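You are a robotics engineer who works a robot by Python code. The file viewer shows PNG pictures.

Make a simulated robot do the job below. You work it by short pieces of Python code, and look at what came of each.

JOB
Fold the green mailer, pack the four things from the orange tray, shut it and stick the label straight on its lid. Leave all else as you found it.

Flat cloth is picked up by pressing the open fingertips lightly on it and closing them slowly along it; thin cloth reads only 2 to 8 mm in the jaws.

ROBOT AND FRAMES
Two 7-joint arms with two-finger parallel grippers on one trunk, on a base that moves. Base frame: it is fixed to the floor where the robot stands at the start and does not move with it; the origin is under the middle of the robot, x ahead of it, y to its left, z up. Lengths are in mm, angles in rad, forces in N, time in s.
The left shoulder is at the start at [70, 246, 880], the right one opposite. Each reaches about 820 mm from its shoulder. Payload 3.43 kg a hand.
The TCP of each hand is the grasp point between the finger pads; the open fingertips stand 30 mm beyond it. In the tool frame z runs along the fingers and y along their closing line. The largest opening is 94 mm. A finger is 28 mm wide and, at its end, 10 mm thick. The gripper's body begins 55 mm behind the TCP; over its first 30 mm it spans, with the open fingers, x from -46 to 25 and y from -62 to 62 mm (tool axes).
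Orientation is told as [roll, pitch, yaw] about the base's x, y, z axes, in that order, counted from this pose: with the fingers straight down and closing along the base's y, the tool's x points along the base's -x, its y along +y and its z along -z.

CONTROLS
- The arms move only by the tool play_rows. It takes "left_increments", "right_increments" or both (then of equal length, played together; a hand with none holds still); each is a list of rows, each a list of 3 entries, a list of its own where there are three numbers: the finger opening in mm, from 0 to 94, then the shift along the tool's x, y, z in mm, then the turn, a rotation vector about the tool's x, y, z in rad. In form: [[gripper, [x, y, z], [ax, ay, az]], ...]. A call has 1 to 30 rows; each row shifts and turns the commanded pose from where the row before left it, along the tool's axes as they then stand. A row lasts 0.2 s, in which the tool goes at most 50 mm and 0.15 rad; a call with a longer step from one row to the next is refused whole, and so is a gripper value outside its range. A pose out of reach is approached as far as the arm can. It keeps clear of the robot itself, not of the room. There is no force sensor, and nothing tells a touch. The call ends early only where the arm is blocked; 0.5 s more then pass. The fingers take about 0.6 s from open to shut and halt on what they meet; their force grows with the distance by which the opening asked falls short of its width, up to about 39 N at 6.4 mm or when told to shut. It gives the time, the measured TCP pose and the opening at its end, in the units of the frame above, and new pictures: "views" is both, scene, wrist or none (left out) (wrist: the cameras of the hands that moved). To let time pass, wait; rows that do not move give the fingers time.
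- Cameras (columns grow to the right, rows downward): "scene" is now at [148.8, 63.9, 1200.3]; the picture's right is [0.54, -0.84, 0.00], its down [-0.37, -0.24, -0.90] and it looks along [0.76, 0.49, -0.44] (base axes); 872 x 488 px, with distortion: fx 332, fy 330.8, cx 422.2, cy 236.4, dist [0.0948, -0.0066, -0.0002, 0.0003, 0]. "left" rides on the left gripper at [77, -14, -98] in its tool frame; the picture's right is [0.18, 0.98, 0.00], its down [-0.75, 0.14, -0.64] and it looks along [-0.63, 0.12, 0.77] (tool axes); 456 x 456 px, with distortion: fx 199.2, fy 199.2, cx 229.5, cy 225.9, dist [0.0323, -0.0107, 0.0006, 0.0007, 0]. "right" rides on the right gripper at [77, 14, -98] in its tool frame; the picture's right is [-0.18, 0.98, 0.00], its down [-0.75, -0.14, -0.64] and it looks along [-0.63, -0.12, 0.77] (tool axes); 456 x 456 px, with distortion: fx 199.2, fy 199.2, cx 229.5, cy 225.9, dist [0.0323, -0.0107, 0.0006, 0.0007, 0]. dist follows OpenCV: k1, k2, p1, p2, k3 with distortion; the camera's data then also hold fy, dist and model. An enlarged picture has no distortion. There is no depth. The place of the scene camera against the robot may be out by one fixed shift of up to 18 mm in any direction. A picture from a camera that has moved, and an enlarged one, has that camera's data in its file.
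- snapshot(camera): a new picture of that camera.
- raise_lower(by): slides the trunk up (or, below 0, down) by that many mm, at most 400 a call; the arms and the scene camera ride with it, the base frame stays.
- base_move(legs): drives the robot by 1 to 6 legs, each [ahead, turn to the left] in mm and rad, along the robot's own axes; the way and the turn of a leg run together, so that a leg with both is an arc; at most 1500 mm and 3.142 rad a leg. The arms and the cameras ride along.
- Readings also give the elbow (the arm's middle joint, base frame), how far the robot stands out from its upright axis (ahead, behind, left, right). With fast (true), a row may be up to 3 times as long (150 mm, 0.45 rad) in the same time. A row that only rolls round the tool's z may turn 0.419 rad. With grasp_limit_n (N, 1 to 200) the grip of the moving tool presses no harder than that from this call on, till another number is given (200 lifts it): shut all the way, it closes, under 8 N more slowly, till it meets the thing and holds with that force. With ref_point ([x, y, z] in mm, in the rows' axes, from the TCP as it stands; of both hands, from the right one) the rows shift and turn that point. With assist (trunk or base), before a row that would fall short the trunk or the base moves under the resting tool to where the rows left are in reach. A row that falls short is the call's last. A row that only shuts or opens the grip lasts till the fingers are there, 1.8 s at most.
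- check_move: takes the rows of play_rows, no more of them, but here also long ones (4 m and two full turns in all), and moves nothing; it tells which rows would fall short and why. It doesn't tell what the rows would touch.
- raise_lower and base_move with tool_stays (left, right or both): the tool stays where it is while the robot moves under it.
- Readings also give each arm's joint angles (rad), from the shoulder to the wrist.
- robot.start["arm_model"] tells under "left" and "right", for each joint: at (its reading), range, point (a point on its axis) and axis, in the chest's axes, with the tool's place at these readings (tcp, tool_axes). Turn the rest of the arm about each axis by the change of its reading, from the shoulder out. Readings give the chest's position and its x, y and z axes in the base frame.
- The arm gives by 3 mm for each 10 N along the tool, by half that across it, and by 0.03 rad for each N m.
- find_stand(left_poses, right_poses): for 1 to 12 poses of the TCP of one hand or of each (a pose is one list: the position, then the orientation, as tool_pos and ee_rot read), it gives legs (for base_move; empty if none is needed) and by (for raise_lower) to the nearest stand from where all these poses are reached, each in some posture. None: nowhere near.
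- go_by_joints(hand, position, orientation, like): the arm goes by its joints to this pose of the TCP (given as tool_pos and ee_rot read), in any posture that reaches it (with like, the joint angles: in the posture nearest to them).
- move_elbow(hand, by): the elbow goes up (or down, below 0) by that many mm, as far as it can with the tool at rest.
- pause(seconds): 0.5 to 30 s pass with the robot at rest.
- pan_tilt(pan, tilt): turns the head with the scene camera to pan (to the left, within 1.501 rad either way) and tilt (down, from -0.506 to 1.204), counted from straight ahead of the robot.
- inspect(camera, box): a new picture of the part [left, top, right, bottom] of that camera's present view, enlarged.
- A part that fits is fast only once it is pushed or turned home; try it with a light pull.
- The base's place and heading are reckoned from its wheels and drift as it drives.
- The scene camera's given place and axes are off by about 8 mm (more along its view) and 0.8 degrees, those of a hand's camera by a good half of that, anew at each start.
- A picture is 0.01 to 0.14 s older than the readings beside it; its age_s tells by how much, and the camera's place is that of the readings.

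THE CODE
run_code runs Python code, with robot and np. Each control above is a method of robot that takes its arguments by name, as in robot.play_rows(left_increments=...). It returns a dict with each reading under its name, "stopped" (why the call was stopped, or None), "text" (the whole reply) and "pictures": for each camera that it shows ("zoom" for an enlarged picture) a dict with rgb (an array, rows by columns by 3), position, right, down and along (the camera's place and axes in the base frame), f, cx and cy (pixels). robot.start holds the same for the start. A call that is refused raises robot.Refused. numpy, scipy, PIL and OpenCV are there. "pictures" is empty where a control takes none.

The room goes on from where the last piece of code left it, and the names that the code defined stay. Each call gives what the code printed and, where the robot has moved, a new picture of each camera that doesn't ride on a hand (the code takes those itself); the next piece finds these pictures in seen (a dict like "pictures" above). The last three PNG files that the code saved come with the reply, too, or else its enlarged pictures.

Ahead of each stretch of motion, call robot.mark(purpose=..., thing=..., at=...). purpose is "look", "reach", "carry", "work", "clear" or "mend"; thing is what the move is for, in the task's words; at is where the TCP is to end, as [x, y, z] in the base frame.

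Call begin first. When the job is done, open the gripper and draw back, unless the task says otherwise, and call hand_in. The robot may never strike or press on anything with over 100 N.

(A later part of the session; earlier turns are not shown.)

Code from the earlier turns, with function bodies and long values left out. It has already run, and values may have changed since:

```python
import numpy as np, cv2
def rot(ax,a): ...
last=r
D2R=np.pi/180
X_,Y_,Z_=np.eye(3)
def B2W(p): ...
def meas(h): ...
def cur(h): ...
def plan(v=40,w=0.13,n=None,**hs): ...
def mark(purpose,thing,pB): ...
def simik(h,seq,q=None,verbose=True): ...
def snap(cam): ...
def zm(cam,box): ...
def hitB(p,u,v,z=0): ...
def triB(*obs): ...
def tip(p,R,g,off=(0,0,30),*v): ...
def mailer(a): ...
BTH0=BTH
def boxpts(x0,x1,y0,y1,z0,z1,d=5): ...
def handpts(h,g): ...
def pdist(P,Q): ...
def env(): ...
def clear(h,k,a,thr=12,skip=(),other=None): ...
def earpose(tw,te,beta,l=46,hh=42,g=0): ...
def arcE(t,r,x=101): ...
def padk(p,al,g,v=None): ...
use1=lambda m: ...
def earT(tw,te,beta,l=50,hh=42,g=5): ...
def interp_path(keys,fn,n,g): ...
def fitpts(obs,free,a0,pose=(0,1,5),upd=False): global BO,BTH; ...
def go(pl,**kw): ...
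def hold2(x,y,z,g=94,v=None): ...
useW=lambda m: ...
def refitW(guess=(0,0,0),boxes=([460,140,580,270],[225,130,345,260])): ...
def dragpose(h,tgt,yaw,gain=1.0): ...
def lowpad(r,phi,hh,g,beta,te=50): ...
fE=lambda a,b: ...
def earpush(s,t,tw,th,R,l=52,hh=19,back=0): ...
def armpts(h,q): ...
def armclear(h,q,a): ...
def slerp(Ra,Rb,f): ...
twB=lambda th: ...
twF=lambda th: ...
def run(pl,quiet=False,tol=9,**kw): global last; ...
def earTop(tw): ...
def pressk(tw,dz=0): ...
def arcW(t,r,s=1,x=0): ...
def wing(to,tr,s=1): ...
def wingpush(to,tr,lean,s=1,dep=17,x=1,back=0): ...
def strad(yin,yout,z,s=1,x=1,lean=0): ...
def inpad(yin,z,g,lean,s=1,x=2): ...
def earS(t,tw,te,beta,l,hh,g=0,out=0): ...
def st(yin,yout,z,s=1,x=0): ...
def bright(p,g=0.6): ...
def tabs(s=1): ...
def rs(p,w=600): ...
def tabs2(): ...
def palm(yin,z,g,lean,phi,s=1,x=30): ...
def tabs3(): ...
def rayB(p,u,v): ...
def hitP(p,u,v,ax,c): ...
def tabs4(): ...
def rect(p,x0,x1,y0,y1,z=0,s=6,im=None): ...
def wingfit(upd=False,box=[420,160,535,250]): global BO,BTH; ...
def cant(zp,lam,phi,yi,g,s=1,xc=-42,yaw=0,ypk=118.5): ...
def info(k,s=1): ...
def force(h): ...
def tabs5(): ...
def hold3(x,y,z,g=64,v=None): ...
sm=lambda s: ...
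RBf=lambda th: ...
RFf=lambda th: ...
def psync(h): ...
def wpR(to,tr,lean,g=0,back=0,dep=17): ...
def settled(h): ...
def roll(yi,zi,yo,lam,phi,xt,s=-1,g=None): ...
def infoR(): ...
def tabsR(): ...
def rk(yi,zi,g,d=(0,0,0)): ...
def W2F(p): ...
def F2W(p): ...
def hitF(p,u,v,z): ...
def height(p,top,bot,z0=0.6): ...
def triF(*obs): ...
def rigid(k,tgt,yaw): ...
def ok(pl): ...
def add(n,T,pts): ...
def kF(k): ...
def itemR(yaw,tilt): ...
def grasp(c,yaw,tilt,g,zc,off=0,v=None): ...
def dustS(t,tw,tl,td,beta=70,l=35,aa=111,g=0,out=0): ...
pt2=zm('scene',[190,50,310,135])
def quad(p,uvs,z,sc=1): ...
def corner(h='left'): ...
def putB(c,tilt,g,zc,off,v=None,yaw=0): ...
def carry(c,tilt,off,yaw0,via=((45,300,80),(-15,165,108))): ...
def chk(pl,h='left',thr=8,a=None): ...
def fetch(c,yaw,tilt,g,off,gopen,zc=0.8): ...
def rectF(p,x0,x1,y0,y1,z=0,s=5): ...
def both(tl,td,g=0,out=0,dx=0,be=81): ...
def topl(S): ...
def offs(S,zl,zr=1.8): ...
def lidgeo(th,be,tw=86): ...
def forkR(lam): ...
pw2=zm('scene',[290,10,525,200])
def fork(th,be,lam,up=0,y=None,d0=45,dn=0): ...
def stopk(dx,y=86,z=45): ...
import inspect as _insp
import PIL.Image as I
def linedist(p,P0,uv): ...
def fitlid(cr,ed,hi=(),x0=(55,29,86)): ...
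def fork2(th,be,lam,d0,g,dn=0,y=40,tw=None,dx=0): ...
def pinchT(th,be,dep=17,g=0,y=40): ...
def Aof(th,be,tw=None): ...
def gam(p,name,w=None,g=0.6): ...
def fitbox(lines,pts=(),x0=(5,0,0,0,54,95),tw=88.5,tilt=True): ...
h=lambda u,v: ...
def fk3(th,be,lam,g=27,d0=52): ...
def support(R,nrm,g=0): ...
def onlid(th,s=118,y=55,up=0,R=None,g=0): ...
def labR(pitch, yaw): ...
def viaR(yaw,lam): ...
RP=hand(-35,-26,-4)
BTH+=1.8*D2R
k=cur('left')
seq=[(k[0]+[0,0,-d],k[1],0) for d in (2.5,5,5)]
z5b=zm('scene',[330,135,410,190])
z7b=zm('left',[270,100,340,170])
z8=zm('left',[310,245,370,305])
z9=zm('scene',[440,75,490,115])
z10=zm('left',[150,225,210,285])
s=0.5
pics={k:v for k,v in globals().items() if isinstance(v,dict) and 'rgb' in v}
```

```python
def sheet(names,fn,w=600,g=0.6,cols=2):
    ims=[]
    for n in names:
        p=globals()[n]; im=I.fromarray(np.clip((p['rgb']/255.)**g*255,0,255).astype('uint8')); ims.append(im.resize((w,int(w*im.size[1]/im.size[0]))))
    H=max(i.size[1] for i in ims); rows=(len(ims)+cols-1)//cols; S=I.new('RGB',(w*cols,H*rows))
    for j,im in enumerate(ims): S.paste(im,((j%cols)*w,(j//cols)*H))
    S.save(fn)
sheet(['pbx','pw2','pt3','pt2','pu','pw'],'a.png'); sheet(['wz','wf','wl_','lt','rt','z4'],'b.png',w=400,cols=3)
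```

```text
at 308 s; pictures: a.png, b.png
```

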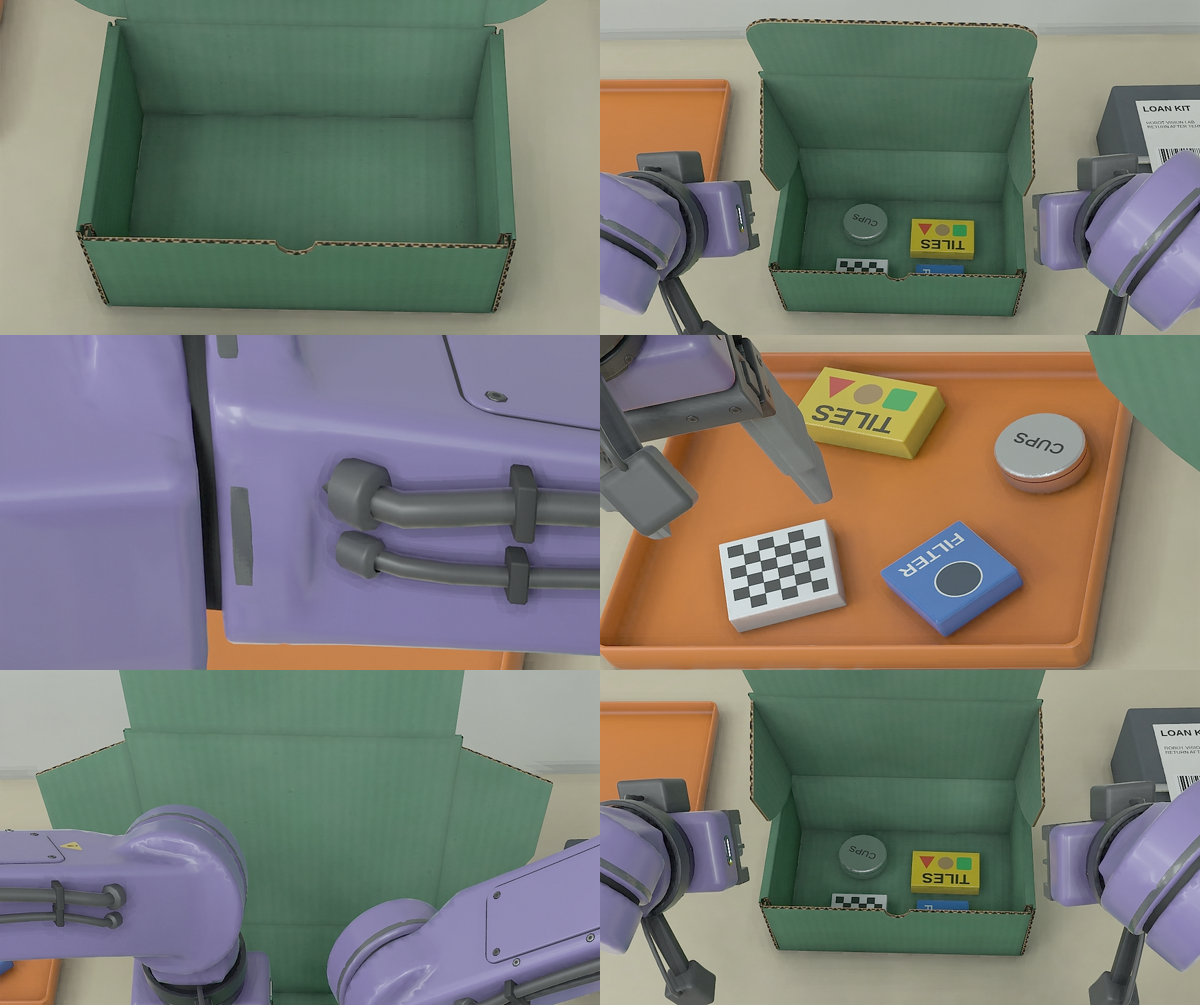

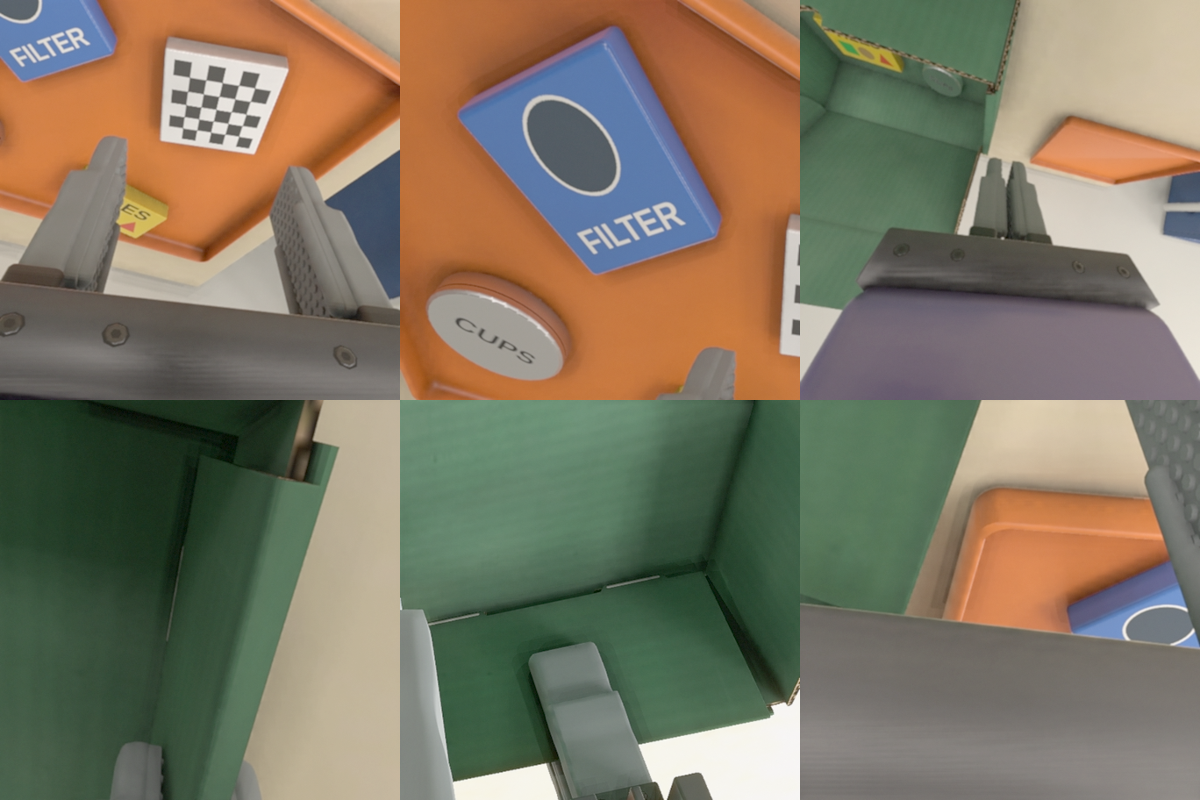

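```python
gam(pt2,'a.png',g=0.8); gam(pw2,'b.png',1744,g=0.6)
print(W2F(pt2['position']).round(0),W2F(pw2['position']).round(0))
```

```text
[-331.   25.  550.] [-332.   25.  553.]
at 308 s; pictures: a.png, b.png
```

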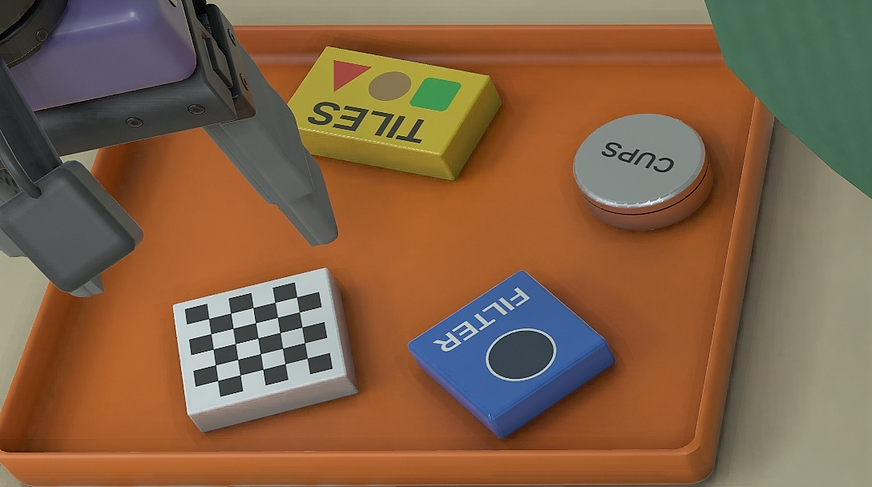

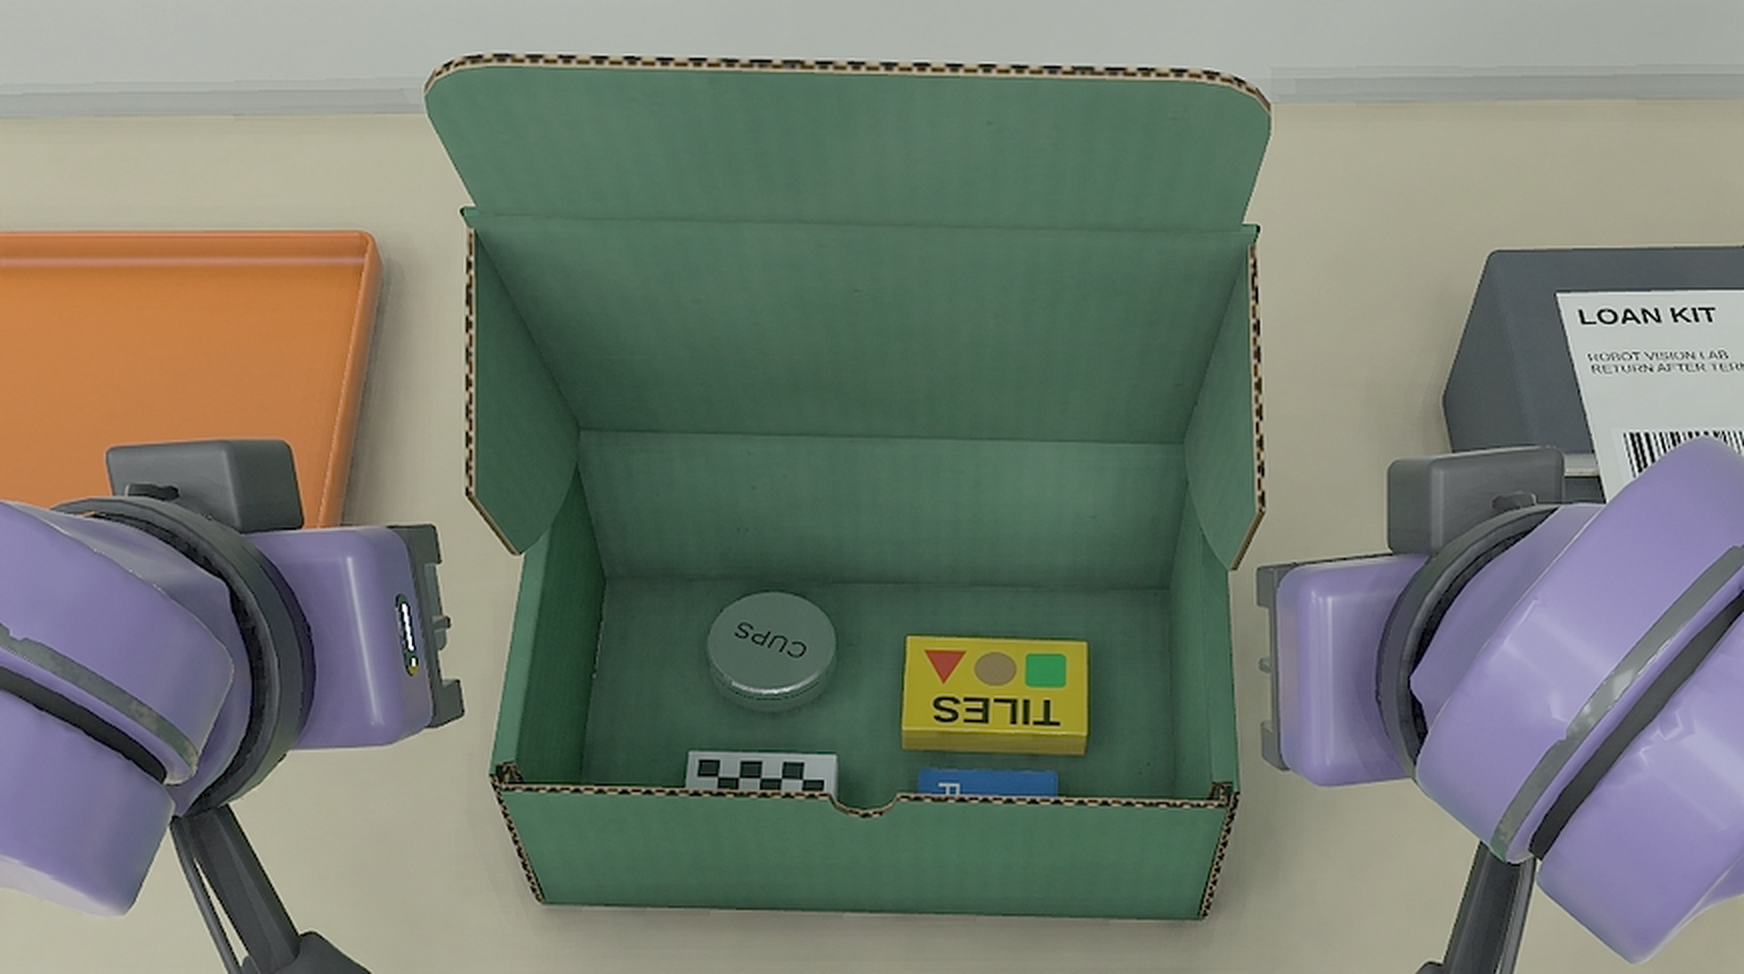

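```python
def hgt(p,top,bot,z0):
    B_=hitF(p,*bot,z0); hs=np.arange(2,40,0.25); e=[np.linalg.norm(hitF(p,*top,z0+h)[:2]-B_[:2]) for h in hs]; return hs[int(np.argmin(e))],round(min(e),1)
print('chk h',hgt(pt2,(346,373),(357,393),0),hgt(pt2,(189,413),(203,432),0),'filter h',hgt(pt2,(492,417),(503,438),0),hgt(pt2,(605,341),(614,364),0))
c=[hitF(pt2,*uv,14) for uv in [(174,305),(329,268),(346,373),(189,413)]]; print('chk',[round(np.linalg.norm(c[i]-c[i-1]),1) for i in range(4)])
c=[hitF(pt2,*uv,14) for uv in [(408,343),(525,270),(605,341),(492,417)]]; print('filter',[round(np.linalg.norm(c[i]-c[i-1]),1) for i in range(4)])
hh=lambda u,v,z: hitB(pw2,u/2,v/2,z).round(1)
print('front bottom',hh(545,902,-2),hh(1203,918,-2),'back floor',hh(607,577,0),hh(1170,591,0))
print('chk back',hh(689,751,14),hh(837,755,14),'filter back',hh(920,769,14),hh(1057,771,14))
```

```text
chk h (np.float64(9.5), np.float64(0.7)) (np.float64(9.5), np.float64(0.3)) filter h (np.float64(10.5), np.float64(0.4)) (np.float64(11.0), np.float64(0.7))
chk [np.float64(54.2), np.float64(55.5), np.float64(53.6), np.float64(54.7)]
filter [np.float64(50.5), np.float64(50.5), np.float64(49.3), np.float64(49.3)]
front bottom [-82.9 123.4  -2. ] [ -97. -118.   -2.] back floor [ 69.6 107.3   0. ] [  56.  -118.8    0. ]
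chk back [-28.5  70.   14. ] [-31.9  14.9  14. ] filter back [-39.2 -15.8  14. ] [-41.5 -66.6  14. ]
at 308 s; pictures: none, as the robot has not moved
```

```python
names=[k for k,v in pics.items() if v['rgb'].shape[1]==456 and k not in('ZB','R1','L1','ZL1','ZR1','R2','L2','AR','AL','ALc','ARc','z7','z7b','z8','z10','pl2','pl_','pr','wz','wf','wl_','lt','rt','z4','wr_')]
print(names); sheet(names,'a.png',w=300,cols=4)
names2=['p0','Sn','p1_','p2_','p3_','pa','pb','pc','pb0','pz','pz2','pt','big']
sheet(names2,'b.png',w=436,cols=3)
import os,glob; print(sorted(glob.glob('*.png'))[:100])
```

```text
['L0', 'ZL', 'p', 'w', 'w1', 'w2', 's0', 's1', 'w0', 'z0', 'z2', 'z3', 'z3b']
['a.png', 'b.png', 'c.png', 'l1.png', 'r1.png', 's1.png', 'z1.png', 'z10.png', 'z2.png', 'z3.png', 'z4.png', 'z5.png', 'z6.png', 'z7.png', 'z8.png', 'z9.png']
at 308 s; pictures: a.png, b.png
```

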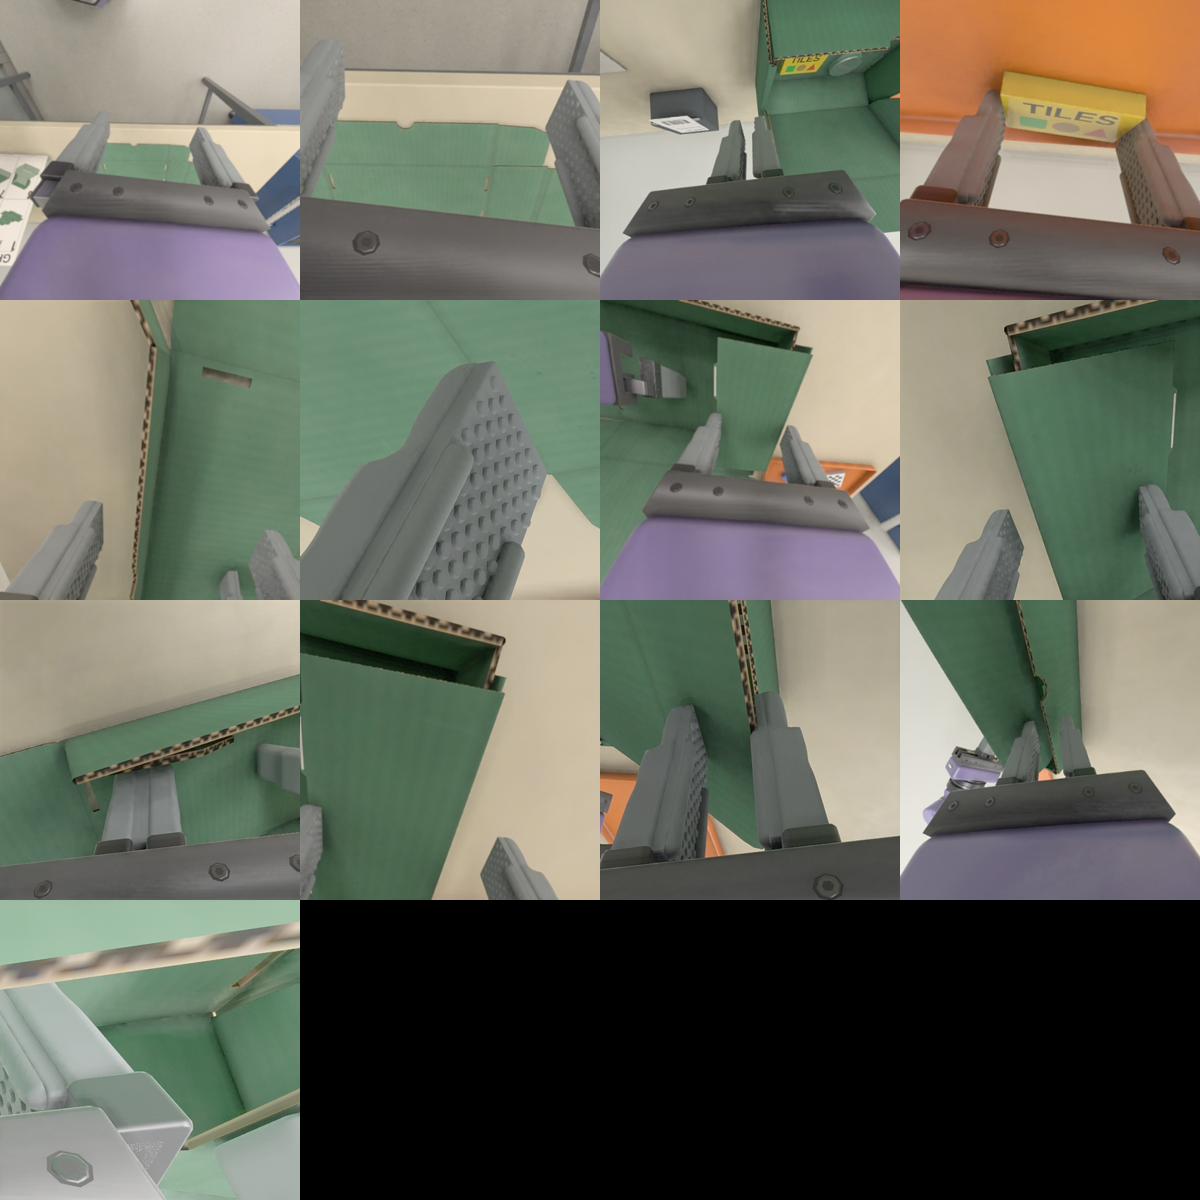

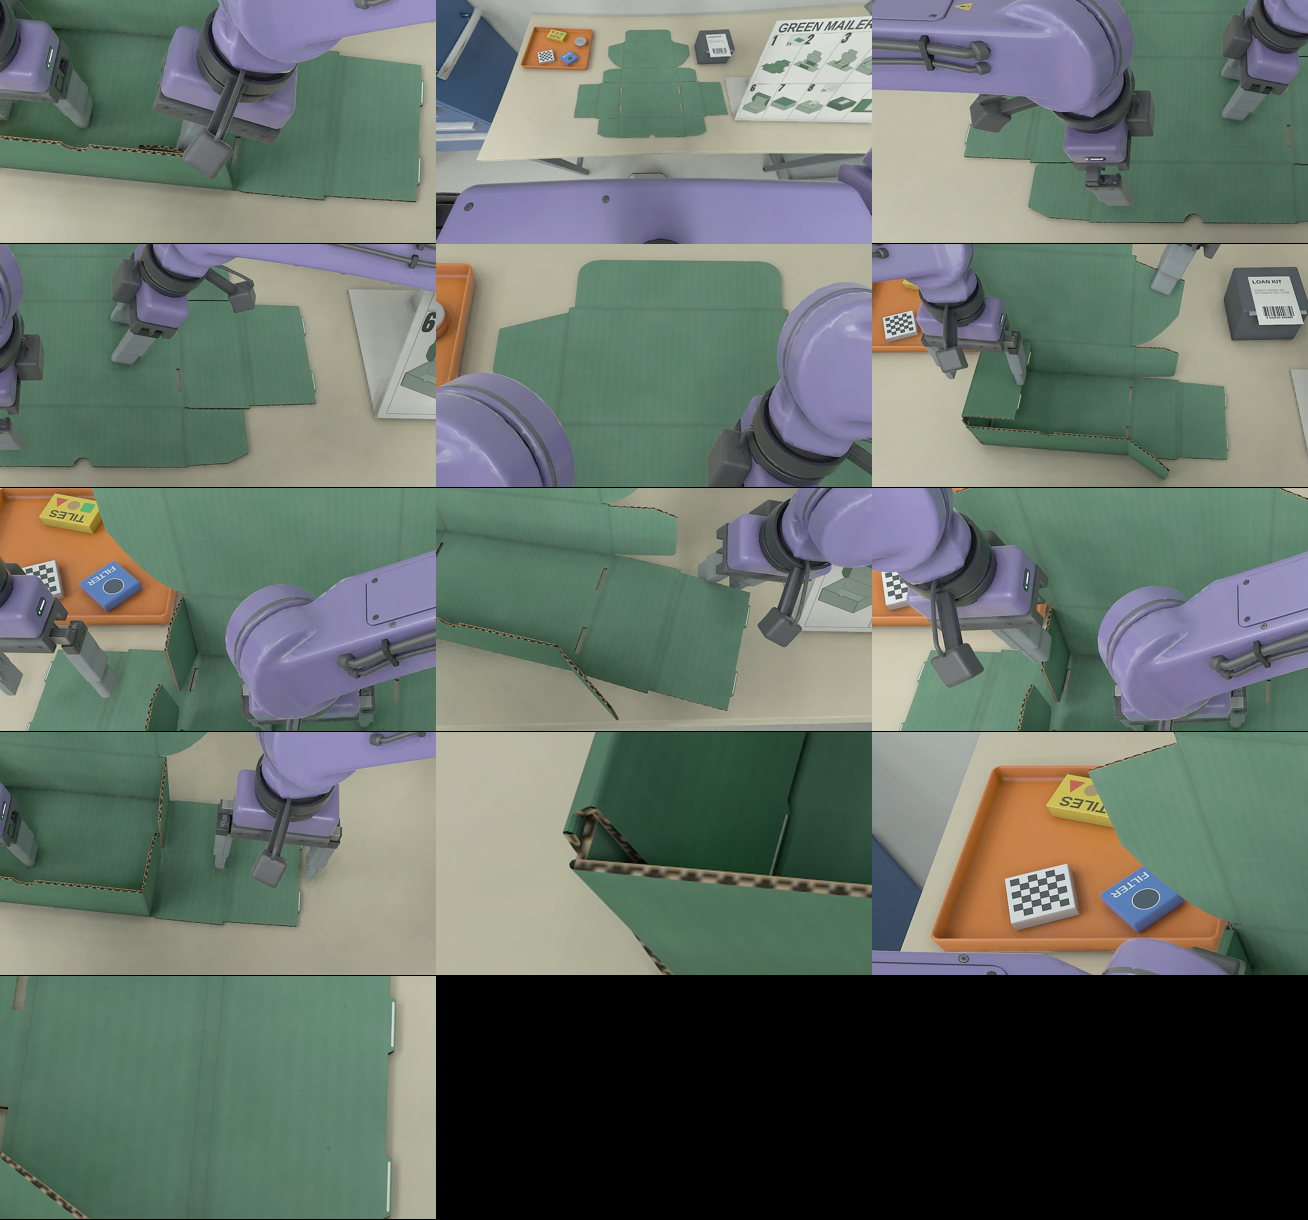

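```python
zl=zm('scene',[520,55,610,125]); gam(zl,'a.png',g=0.8)
zr=zm('right',[170,75,310,215]); gam(zr,'b.png',912,g=1.2)
```

```text
at 308 s; pictures: a.png, b.png
```

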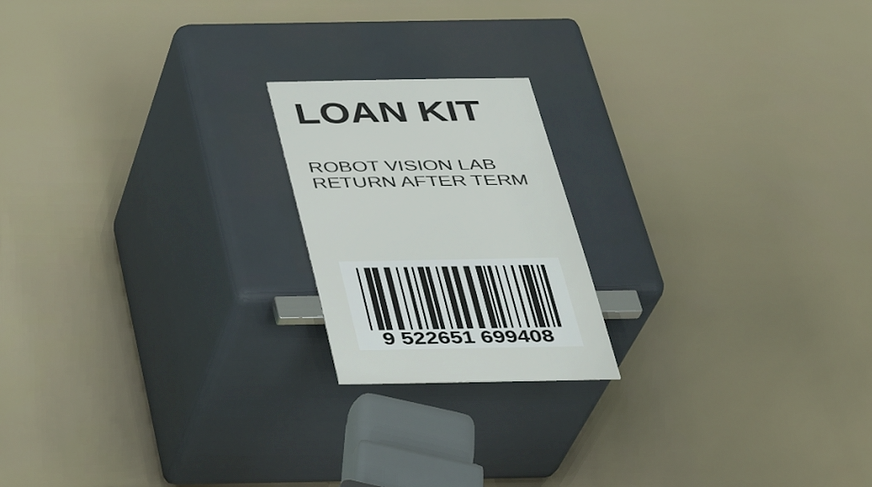

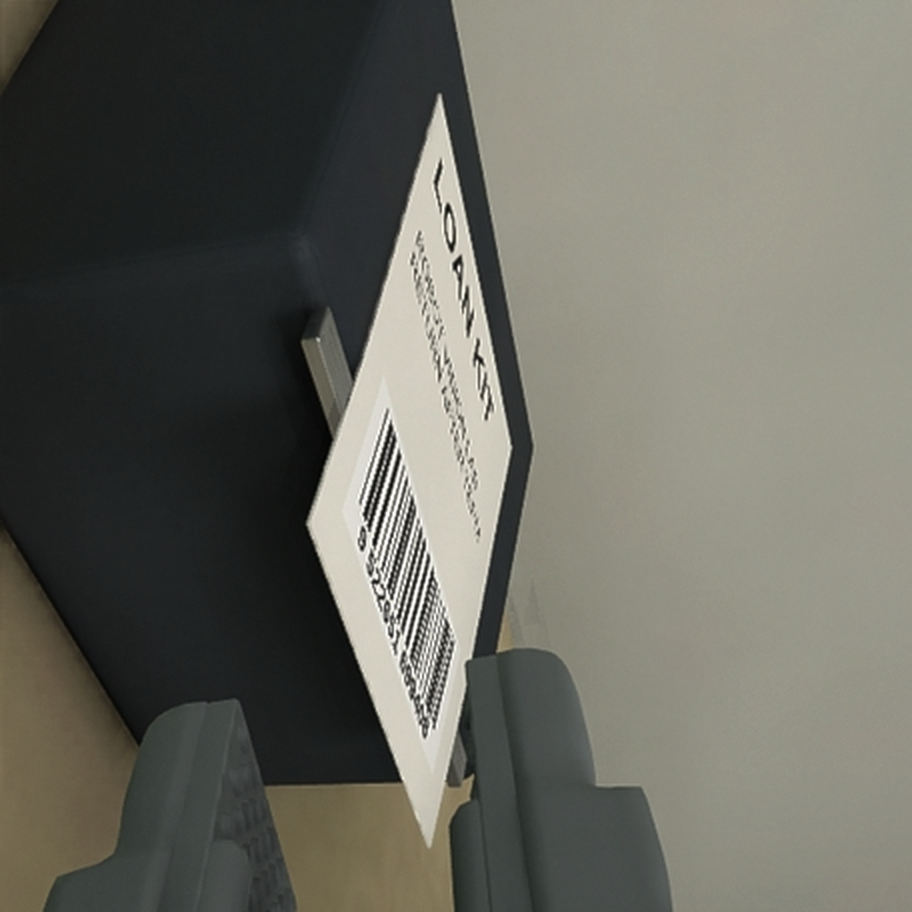

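```python
pairs={'FL':((338.5,384),(306,524)),'FR':((620.5,379),(430,849)),'BL':((266.5,82),(440,93)),'BR':((528,78),(512,447)),'barFLtop':((277,318),(318,338)),'barFLbot':((278,324),(302,341)),'barBL':((274,296),(329,307))}
LB={}
for n,(a,b) in pairs.items():
    LB[n],e=triF((zl,*a),(zr,b[0]/2,b[1]/2)); print(n,LB[n].round(1),e)
print('w',np.linalg.norm(LB['FL']-LB['FR']),np.linalg.norm(LB['BL']-LB['BR']),'l',np.linalg.norm(LB['FL']-LB['BL']),np.linalg.norm(LB['FR']-LB['BR']))
# scene only, flat at common height
for z in (70,72,74):
    c=[hitF(zl,*pairs[n][0],z) for n in('FL','FR','BR','BL')]
    print(z,[round(np.linalg.norm(c[i]-c[i-1]),1) for i in range(4)],'yaw long',[round(np.degrees(np.arctan2(*(b-a)[1::-1])),2) for a,b in((c[0],c[3]),(c[1],c[2]))],'yaw short',[round(np.degrees(np.arctan2(*(a-b)[1::-1]))-90,2) for a,b in((c[0],c[1]),(c[3],c[2]))])
print(env().keys(), {k:np.round([v.min(0),v.max(0)]) for k,v in env().items()})
print('box yaw in F',np.degrees(BTH-BTH0))
```

```text
FL [ 136.5 -226.5   72.7] [0.9 0.9]
FR [ 137.  -303.    72.8] [0.9 0.9]
BL [ 248.  -224.7   75.2] [1.1 1.1]
BR [ 249.7 -300.9   74.7] [1.2 1.2]
barFLtop [ 158.8 -213.2   74.1] [0.8 0.8]
barFLbot [ 160.  -214.4   71. ] [1.2 1.2]
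barBL [ 167.1 -213.8   73.8] [0.9 0.9]
w 76.50169932753128 76.22060088978569 l 111.54254793575409 112.73557557399526
70 [np.float64(115.7), np.float64(76.7), np.float64(115.7), np.float64(76.4)] yaw long [np.float64(-0.01), np.float64(0.12)] yaw short [np.float64(0.26), np.float64(0.25)]
72 [np.float64(115.2), np.float64(76.3), np.float64(115.2), np.float64(76.1)] yaw long [np.float64(-0.01), np.float64(0.12)] yaw short [np.float64(0.26), np.float64(0.25)]
74 [np.float64(114.7), np.float64(76.0), np.float64(114.7), np.float64(75.8)] yaw long [np.float64(-0.01), np.float64(0.12)] yaw short [np.float64(0.26), np.float64(0.25)]
dict_keys(['board', 'tray', 'disp']) {'board': array([[-217., -767.,   -0.],
       [ -67., -332.,  266.]]), 'tray': array([[ 33., 216.,  20.],
       [259., 482.,  20.]]), 'disp': array([[  12., -366.,   74.],
       [ 173., -241.,   74.]])}
box yaw in F 0.5099560933682148
at 308 s; pictures: none, as the robot has not moved
```

```python
YL,PL=-17,3
RG=labR(PL,YL)
def labk(tipF,g,R=None):
    R=RG if R is None else R
    return kF((np.array(tipF,float)-30*R[:,2],R,g))
tg=np.array([153.5,-262,75.5])
wr=[labk(tg-40*RG[:,2]+[0,0,3],20,labR(6,YL)),labk(tg-16*RG[:,2],18),labk(tg,18)]
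k=cur('left')
b=plan(right=wr,v=16)['right']
wl=[(k[0]+[0,0,16],k[1],0),tip([-25,68,102],RP,0),tip([40,80,112],RP,0)]
a=plan(left=wl,n=len(b))['left']
pl={'left':a,'right':b}; print(len(a),len(b),ok(pl))
Q=simik('right',b); AC=Aof(88.6,91,89)
for i in range(len(b)): print(W2F(B2W(b[i][0])).round(0),np.round(Q[i],2),armclear('right',Q[i],AC),clear('right',b[i],AC,thr=25),'|',a[i][0].round(0))
```

```text
6 6 True
right maxerr 0.000 maxstep 0.08 q [ 1.73  0.73  0.67  1.96 -2.76 -1.84 -1.79] elbowB [-275. -448.  325.]
[  65. -224.   95.] [ 1.79  0.81  0.74  2.23 -2.55 -1.95 -1.87] ('board', 85) [] | [-46.  71. 120.]
[  75. -233.   89.] [ 1.77  0.8   0.71  2.18 -2.63 -1.94 -1.84] ('board', 71) ['f-/disp 25'] | [-31.  79. 128.]
[  85. -241.   84.] [ 1.75  0.79  0.69  2.13 -2.69 -1.93 -1.81] ('board', 58) ['f+/disp 20', 'f-/disp 14'] | [-15.  85. 132.]
[  97. -245.   80.] [ 1.73  0.77  0.68  2.07 -2.72 -1.92 -1.79] ('board', 46) ['f+/disp 12', 'f-/disp 7'] | [  1.  89. 136.]
[ 111. -249.   78.] [ 1.72  0.74  0.68  2.01 -2.75 -1.9  -1.78] ('board', 34) ['f+/disp 10', 'f-/disp 7'] | [ 19.  92. 138.]
[ 125. -253.   77.] [ 1.73  0.73  0.67  1.96 -2.76 -1.84 -1.79] ('board', 25) ['f+/disp 9', 'f-/disp 7', 'body/table 25'] | [ 38.  93. 139.]
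at 308 s; pictures: scene
```

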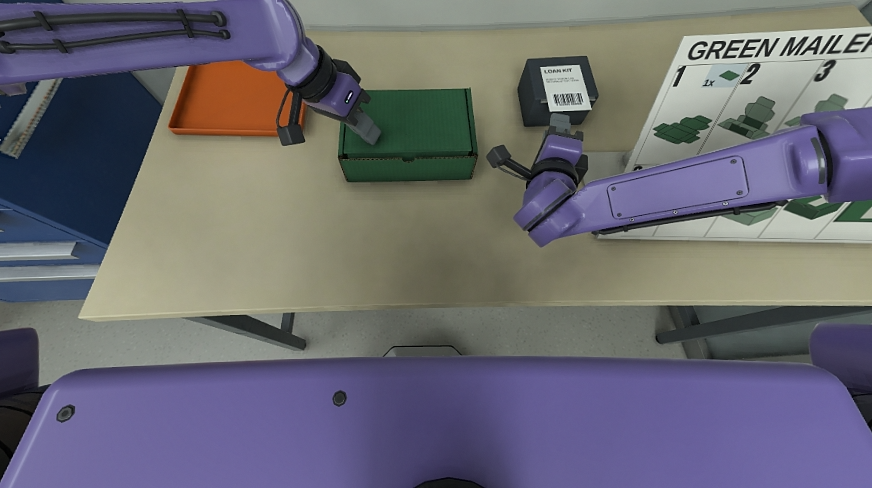

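```python
a[0]=(k[0]+[0,0,21],k[1],0); a[1]=(a[1][0]+[-3,-2,2],a[1][1],0)
mark('reach','label',b[-1][0])
go({'left':a,'right':b})
zl2=zm('scene',[520,55,610,125]); gam(zl2,'a.png',g=0.8)
zr2=zm('right',[160,90,310,240]); gam(zr2,'b.png',912,g=1.0)
z1=zm('scene',[310,55,510,205]); gam(z1,'z1.png')
print(armclear('right',last['right_joint_angles'] if 'right_joint_angles' in last else Q[-1],AC), W2F(meas('right')[0]).round(1))
```

```text
t 310.7
left B [ 36.8  93.  141. ] dev [-1.2 -0.1  2.1] rdev [-0.005, -0.009, -0.005] gap 0.1 q [1.822, 0.658, 1.21, 1.431, -0.681, -1.232, 0.368]
right B [   4.5 -288.4   74.3] dev [-2.9  3.  -2.3] rdev [-0.001, -0.007, 0.0] gap 17.4 q [1.857, 0.567, 0.49, 1.977, -2.602, -1.906, -1.592]
('board', 23) [ 121.9 -250.3   74.8]
at 311 s; pictures: scene, a.png, b.png, z1.png
```

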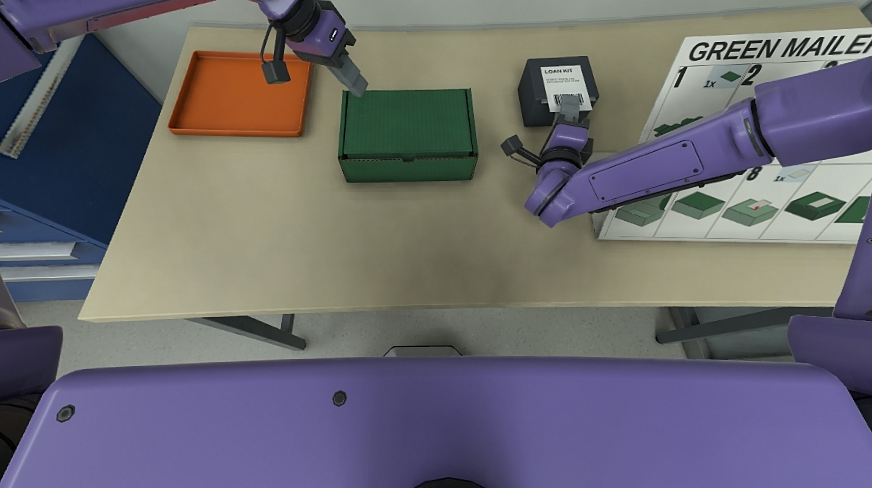

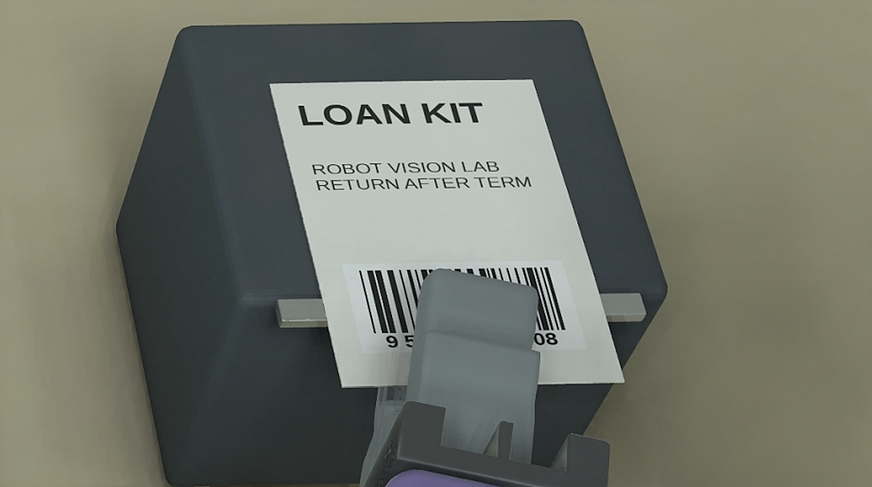

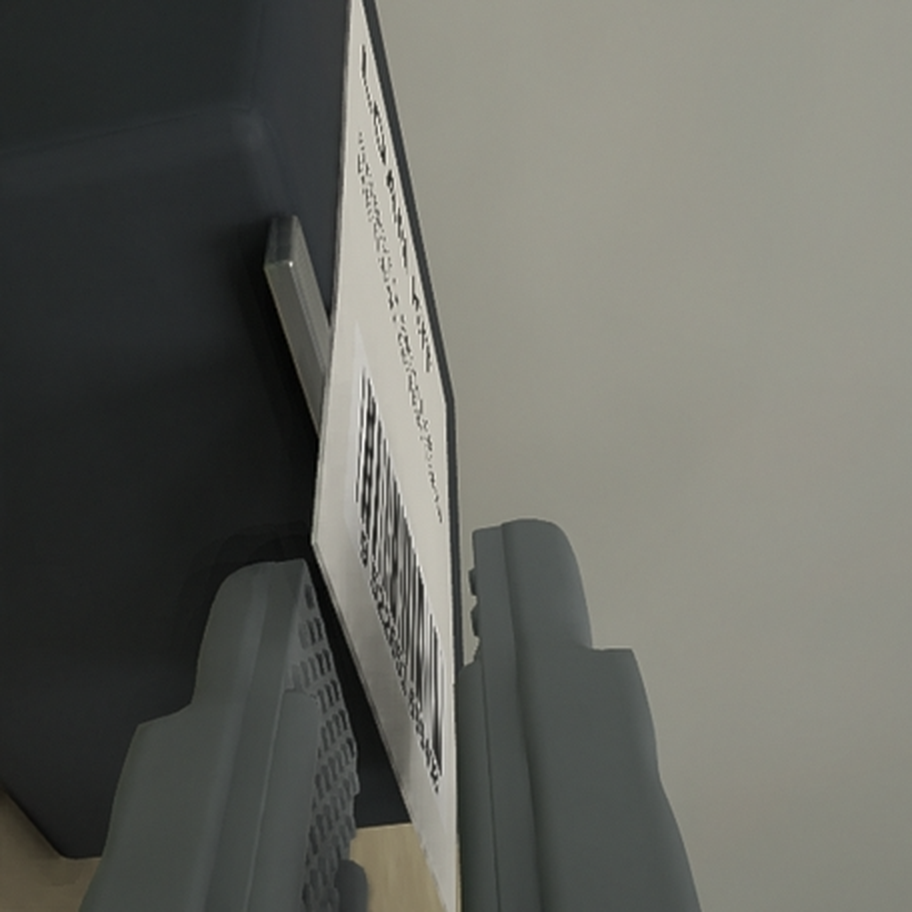

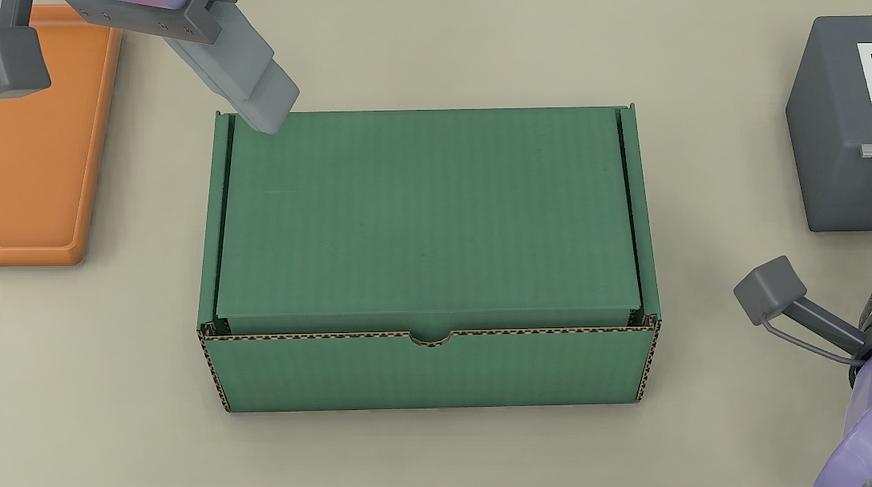

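```python
FLn,e=triF((zl2,341.5,387.5),(zr2,315/2,545/2)); print('FL',FLn.round(1),e, 'bar',triF((zl2,281,321),(zr2,285/2,263/2)))
pm,Rm_=meas('right'); print('tip F',W2F(pm+30*Rm_[:,2]).round(1))
t1=tg+[1,0,1]
seq=[labk(t1,18),labk(t1,0),labk(t1+[-3,1,2],0),labk(t1+[-9,3,5],0),labk(t1+[-16,5,9],0)]
mark('carry','label',seq[-1][0])
go({'right':seq})
zl3=zm('scene',[510,55,610,135]); gam(zl3,'a.png',g=0.8)
zr3=zm('right',[130,60,330,260]); gam(zr3,'b.png',912,g=1.0)
```

```text
FL [ 137.  -227.1   71.8] [0.6 0.6] bar (array([ 161.5, -214.8,   71.4]), array([0.8, 0.8]))
tip F [ 150.6 -259.    73.4]
t 312.5
left B [ 36.8  93.  140.8] dev [-1.2 -0.1  1.9] rdev [-0.0, -0.007, -0.003] gap 0.1 q [1.822, 0.658, 1.21, 1.431, -0.681, -1.23, 0.368]
right B [ -11.  -283.1   85.7] dev [-3.4  3.1 -0.9] rdev [-0.001, -0.004, 0.002] gap 0.0 q [1.885, 0.593, 0.494, 2.053, -2.576, -1.963, -1.587]
at 313 s; pictures: scene, a.png, b.png
```

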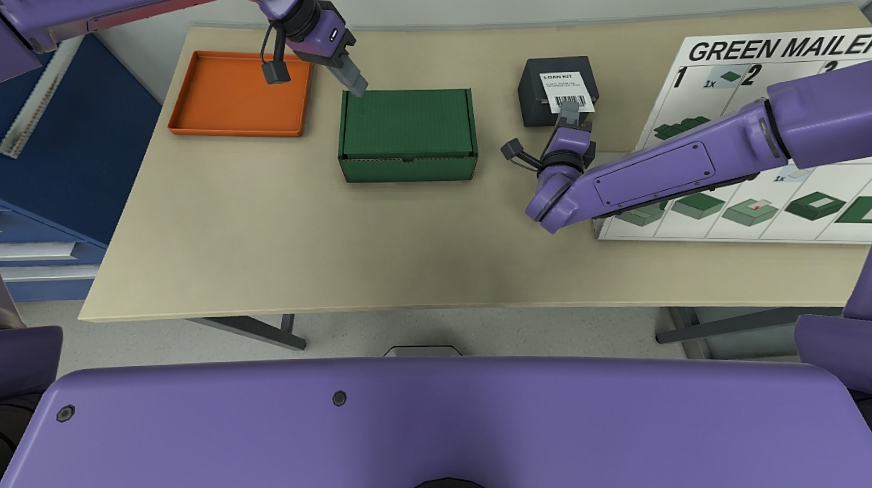

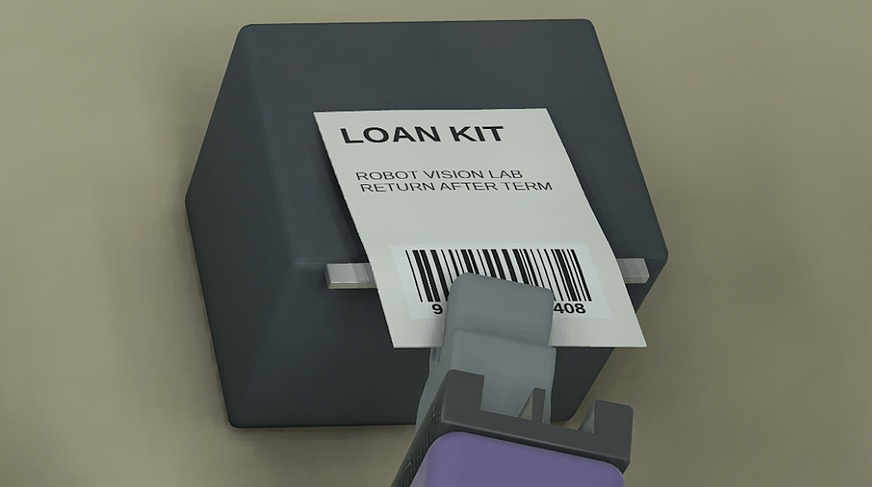

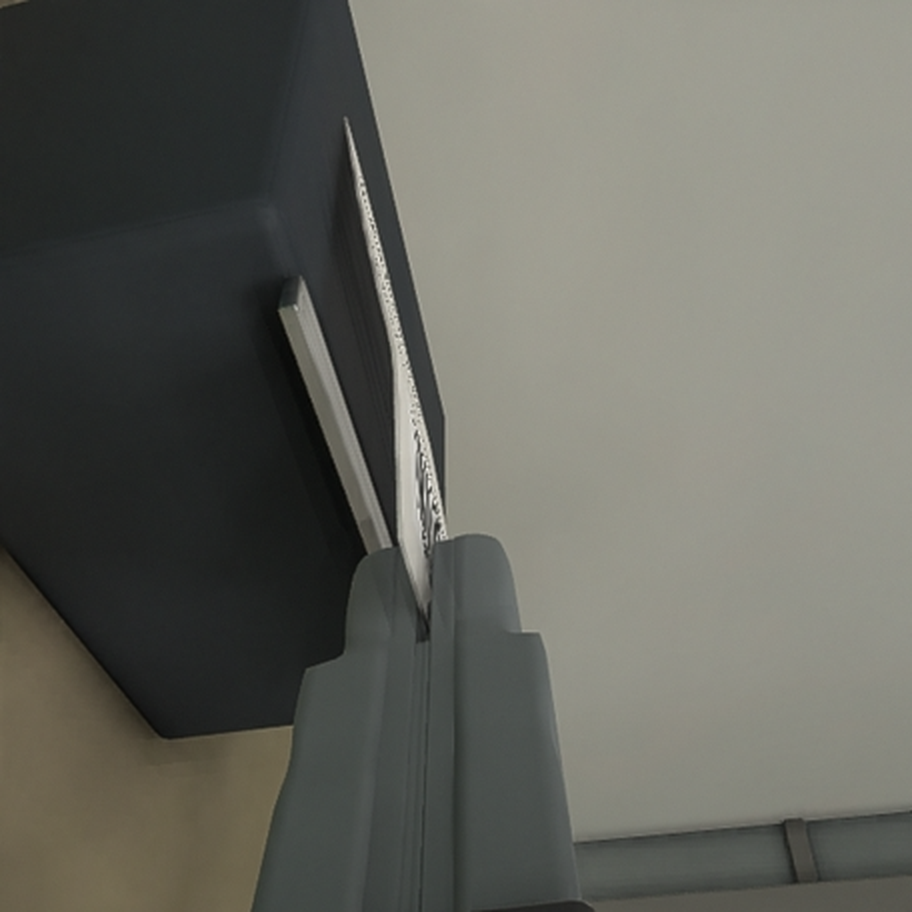

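```python
# refit the box frame from the last picture
cs=np.array([hitB(z1,*uv,z) for uv,z in [((199,331),76.5),((659,321),76.5),((632,103),76.5),((218,112),76.5),((216,317),80.3),((640,306),80.8)]]); print(cs.round(1))
ctr=cs[:4].mean(0); yaw=np.mean([np.arctan2(*(cs[3]-cs[0])[1::-1]),np.arctan2(*(cs[2]-cs[1])[1::-1]),np.arctan2(*(cs[0]-cs[1])[1::-1])-np.pi/2,np.arctan2(*(cs[3]-cs[2])[1::-1])-np.pi/2]); print(ctr.round(1),np.degrees(yaw))
BO=B2W([ctr[0],ctr[1],0]); BTH+=yaw; print('box yaw F',np.degrees(BTH-BTH0))
RB=rot(Z_,-0.2*D2R)@labR(PL,YL)   # in the box frame: label square to the box
def labB(tp,g=0,pit=0,dyaw=0):
    R=rot(Z_,dyaw*D2R)@rot(Y_,pit*D2R)@RB; return (np.array(tp,float)-30*R[:,2],R,g)
wr=[labk([112,-238,112],0),labk([85,-160,135],0),labB([-38,-25,138]),labB([-38,3,132])]
b=plan(right=wr,v=32)['right']; print(len(b),ok({'right':b})); Q=simik('right',b)
for i in range(len(b)): print(b[i][0].round(0),armclear('right',Q[i],AC),clear('right',b[i],AC,thr=25,other=cur('left')))
```

```text
[[ -76.1  121.    76.5]
 [ -76.6 -121.7   76.5]
 [  82.1 -122.    76.5]
 [  81.3  120.8   76.5]
 [ -70.3  111.6   80.3]
 [ -69.9 -111.6   80.8]]
[ 2.7 -0.5 76.5] -0.030080198734041635
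box yaw F 0.4798758946341725
11 True
right maxerr 0.000 maxstep 0.12 q [ 1.47 -0.    1.18  1.74 -1.91 -2.72 -1.54] elbowB [-213. -242.  268.]
[ -30. -273.  107.] ('board', 66) ['f-/disp 22']
[ -44. -254.  120.] ('board', 86) []
[ -55. -227.  130.] ('board', 103) []
[ -62. -196.  135.] ('board', 110) []
[ -64. -167.  137.] ('board', 110) []
[ -65. -138.  138.] ('board', 96) []
[ -66. -108.  139.] ('board', 83) []
[-66. -77. 139.] ('board', 72) []
[-66. -47. 139.] ('board', 68) []
[-67. -17. 140.] ('board', 73) ['otherhand 59']
[-67.  12. 134.] ('board', 86) ['otherhand 42']
at 313 s; pictures: scene
```

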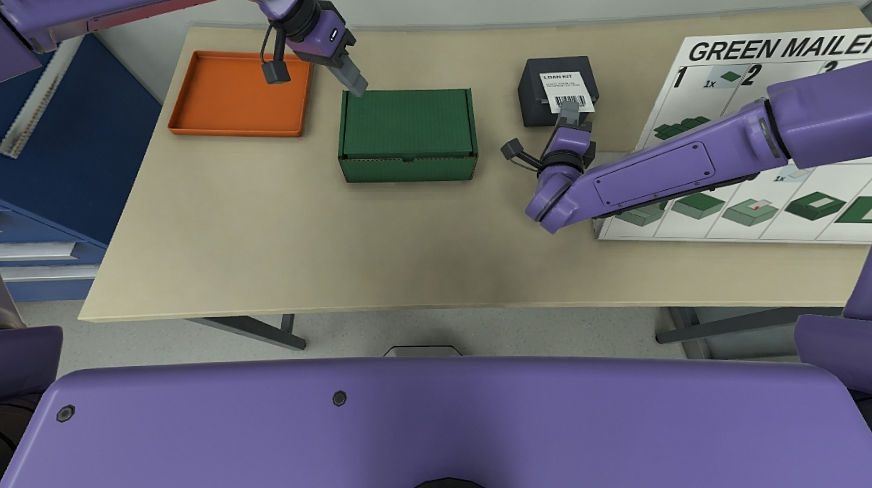

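```python
mark('carry','label',b[-1][0])
go({'right':b[:4]})
zl3=zm('scene',[470,55,610,155]); gam(zl3,'a.png',g=0.8)
zr3=zm('right',[90,30,320,260]); gam(zr3,'b.png',912,g=1.0)
```

```text
t 314.0
left B [ 34.3  93.5 140.5] dev [-0.9 -0.2  1.6] rdev [-0.0, -0.007, -0.003] gap 0.1 q [1.808, 0.656, 1.206, 1.429, -0.691, -1.215, 0.36]
right B [ -65.1 -193.6  134.5] dev [-3.   2.7 -1. ] rdev [-0.001, -0.003, -0.001] gap 0.0 q [1.772, 0.548, 0.789, 2.218, -2.248, -2.384, -1.553]
at 314 s; pictures: scene, a.png, b.png
```

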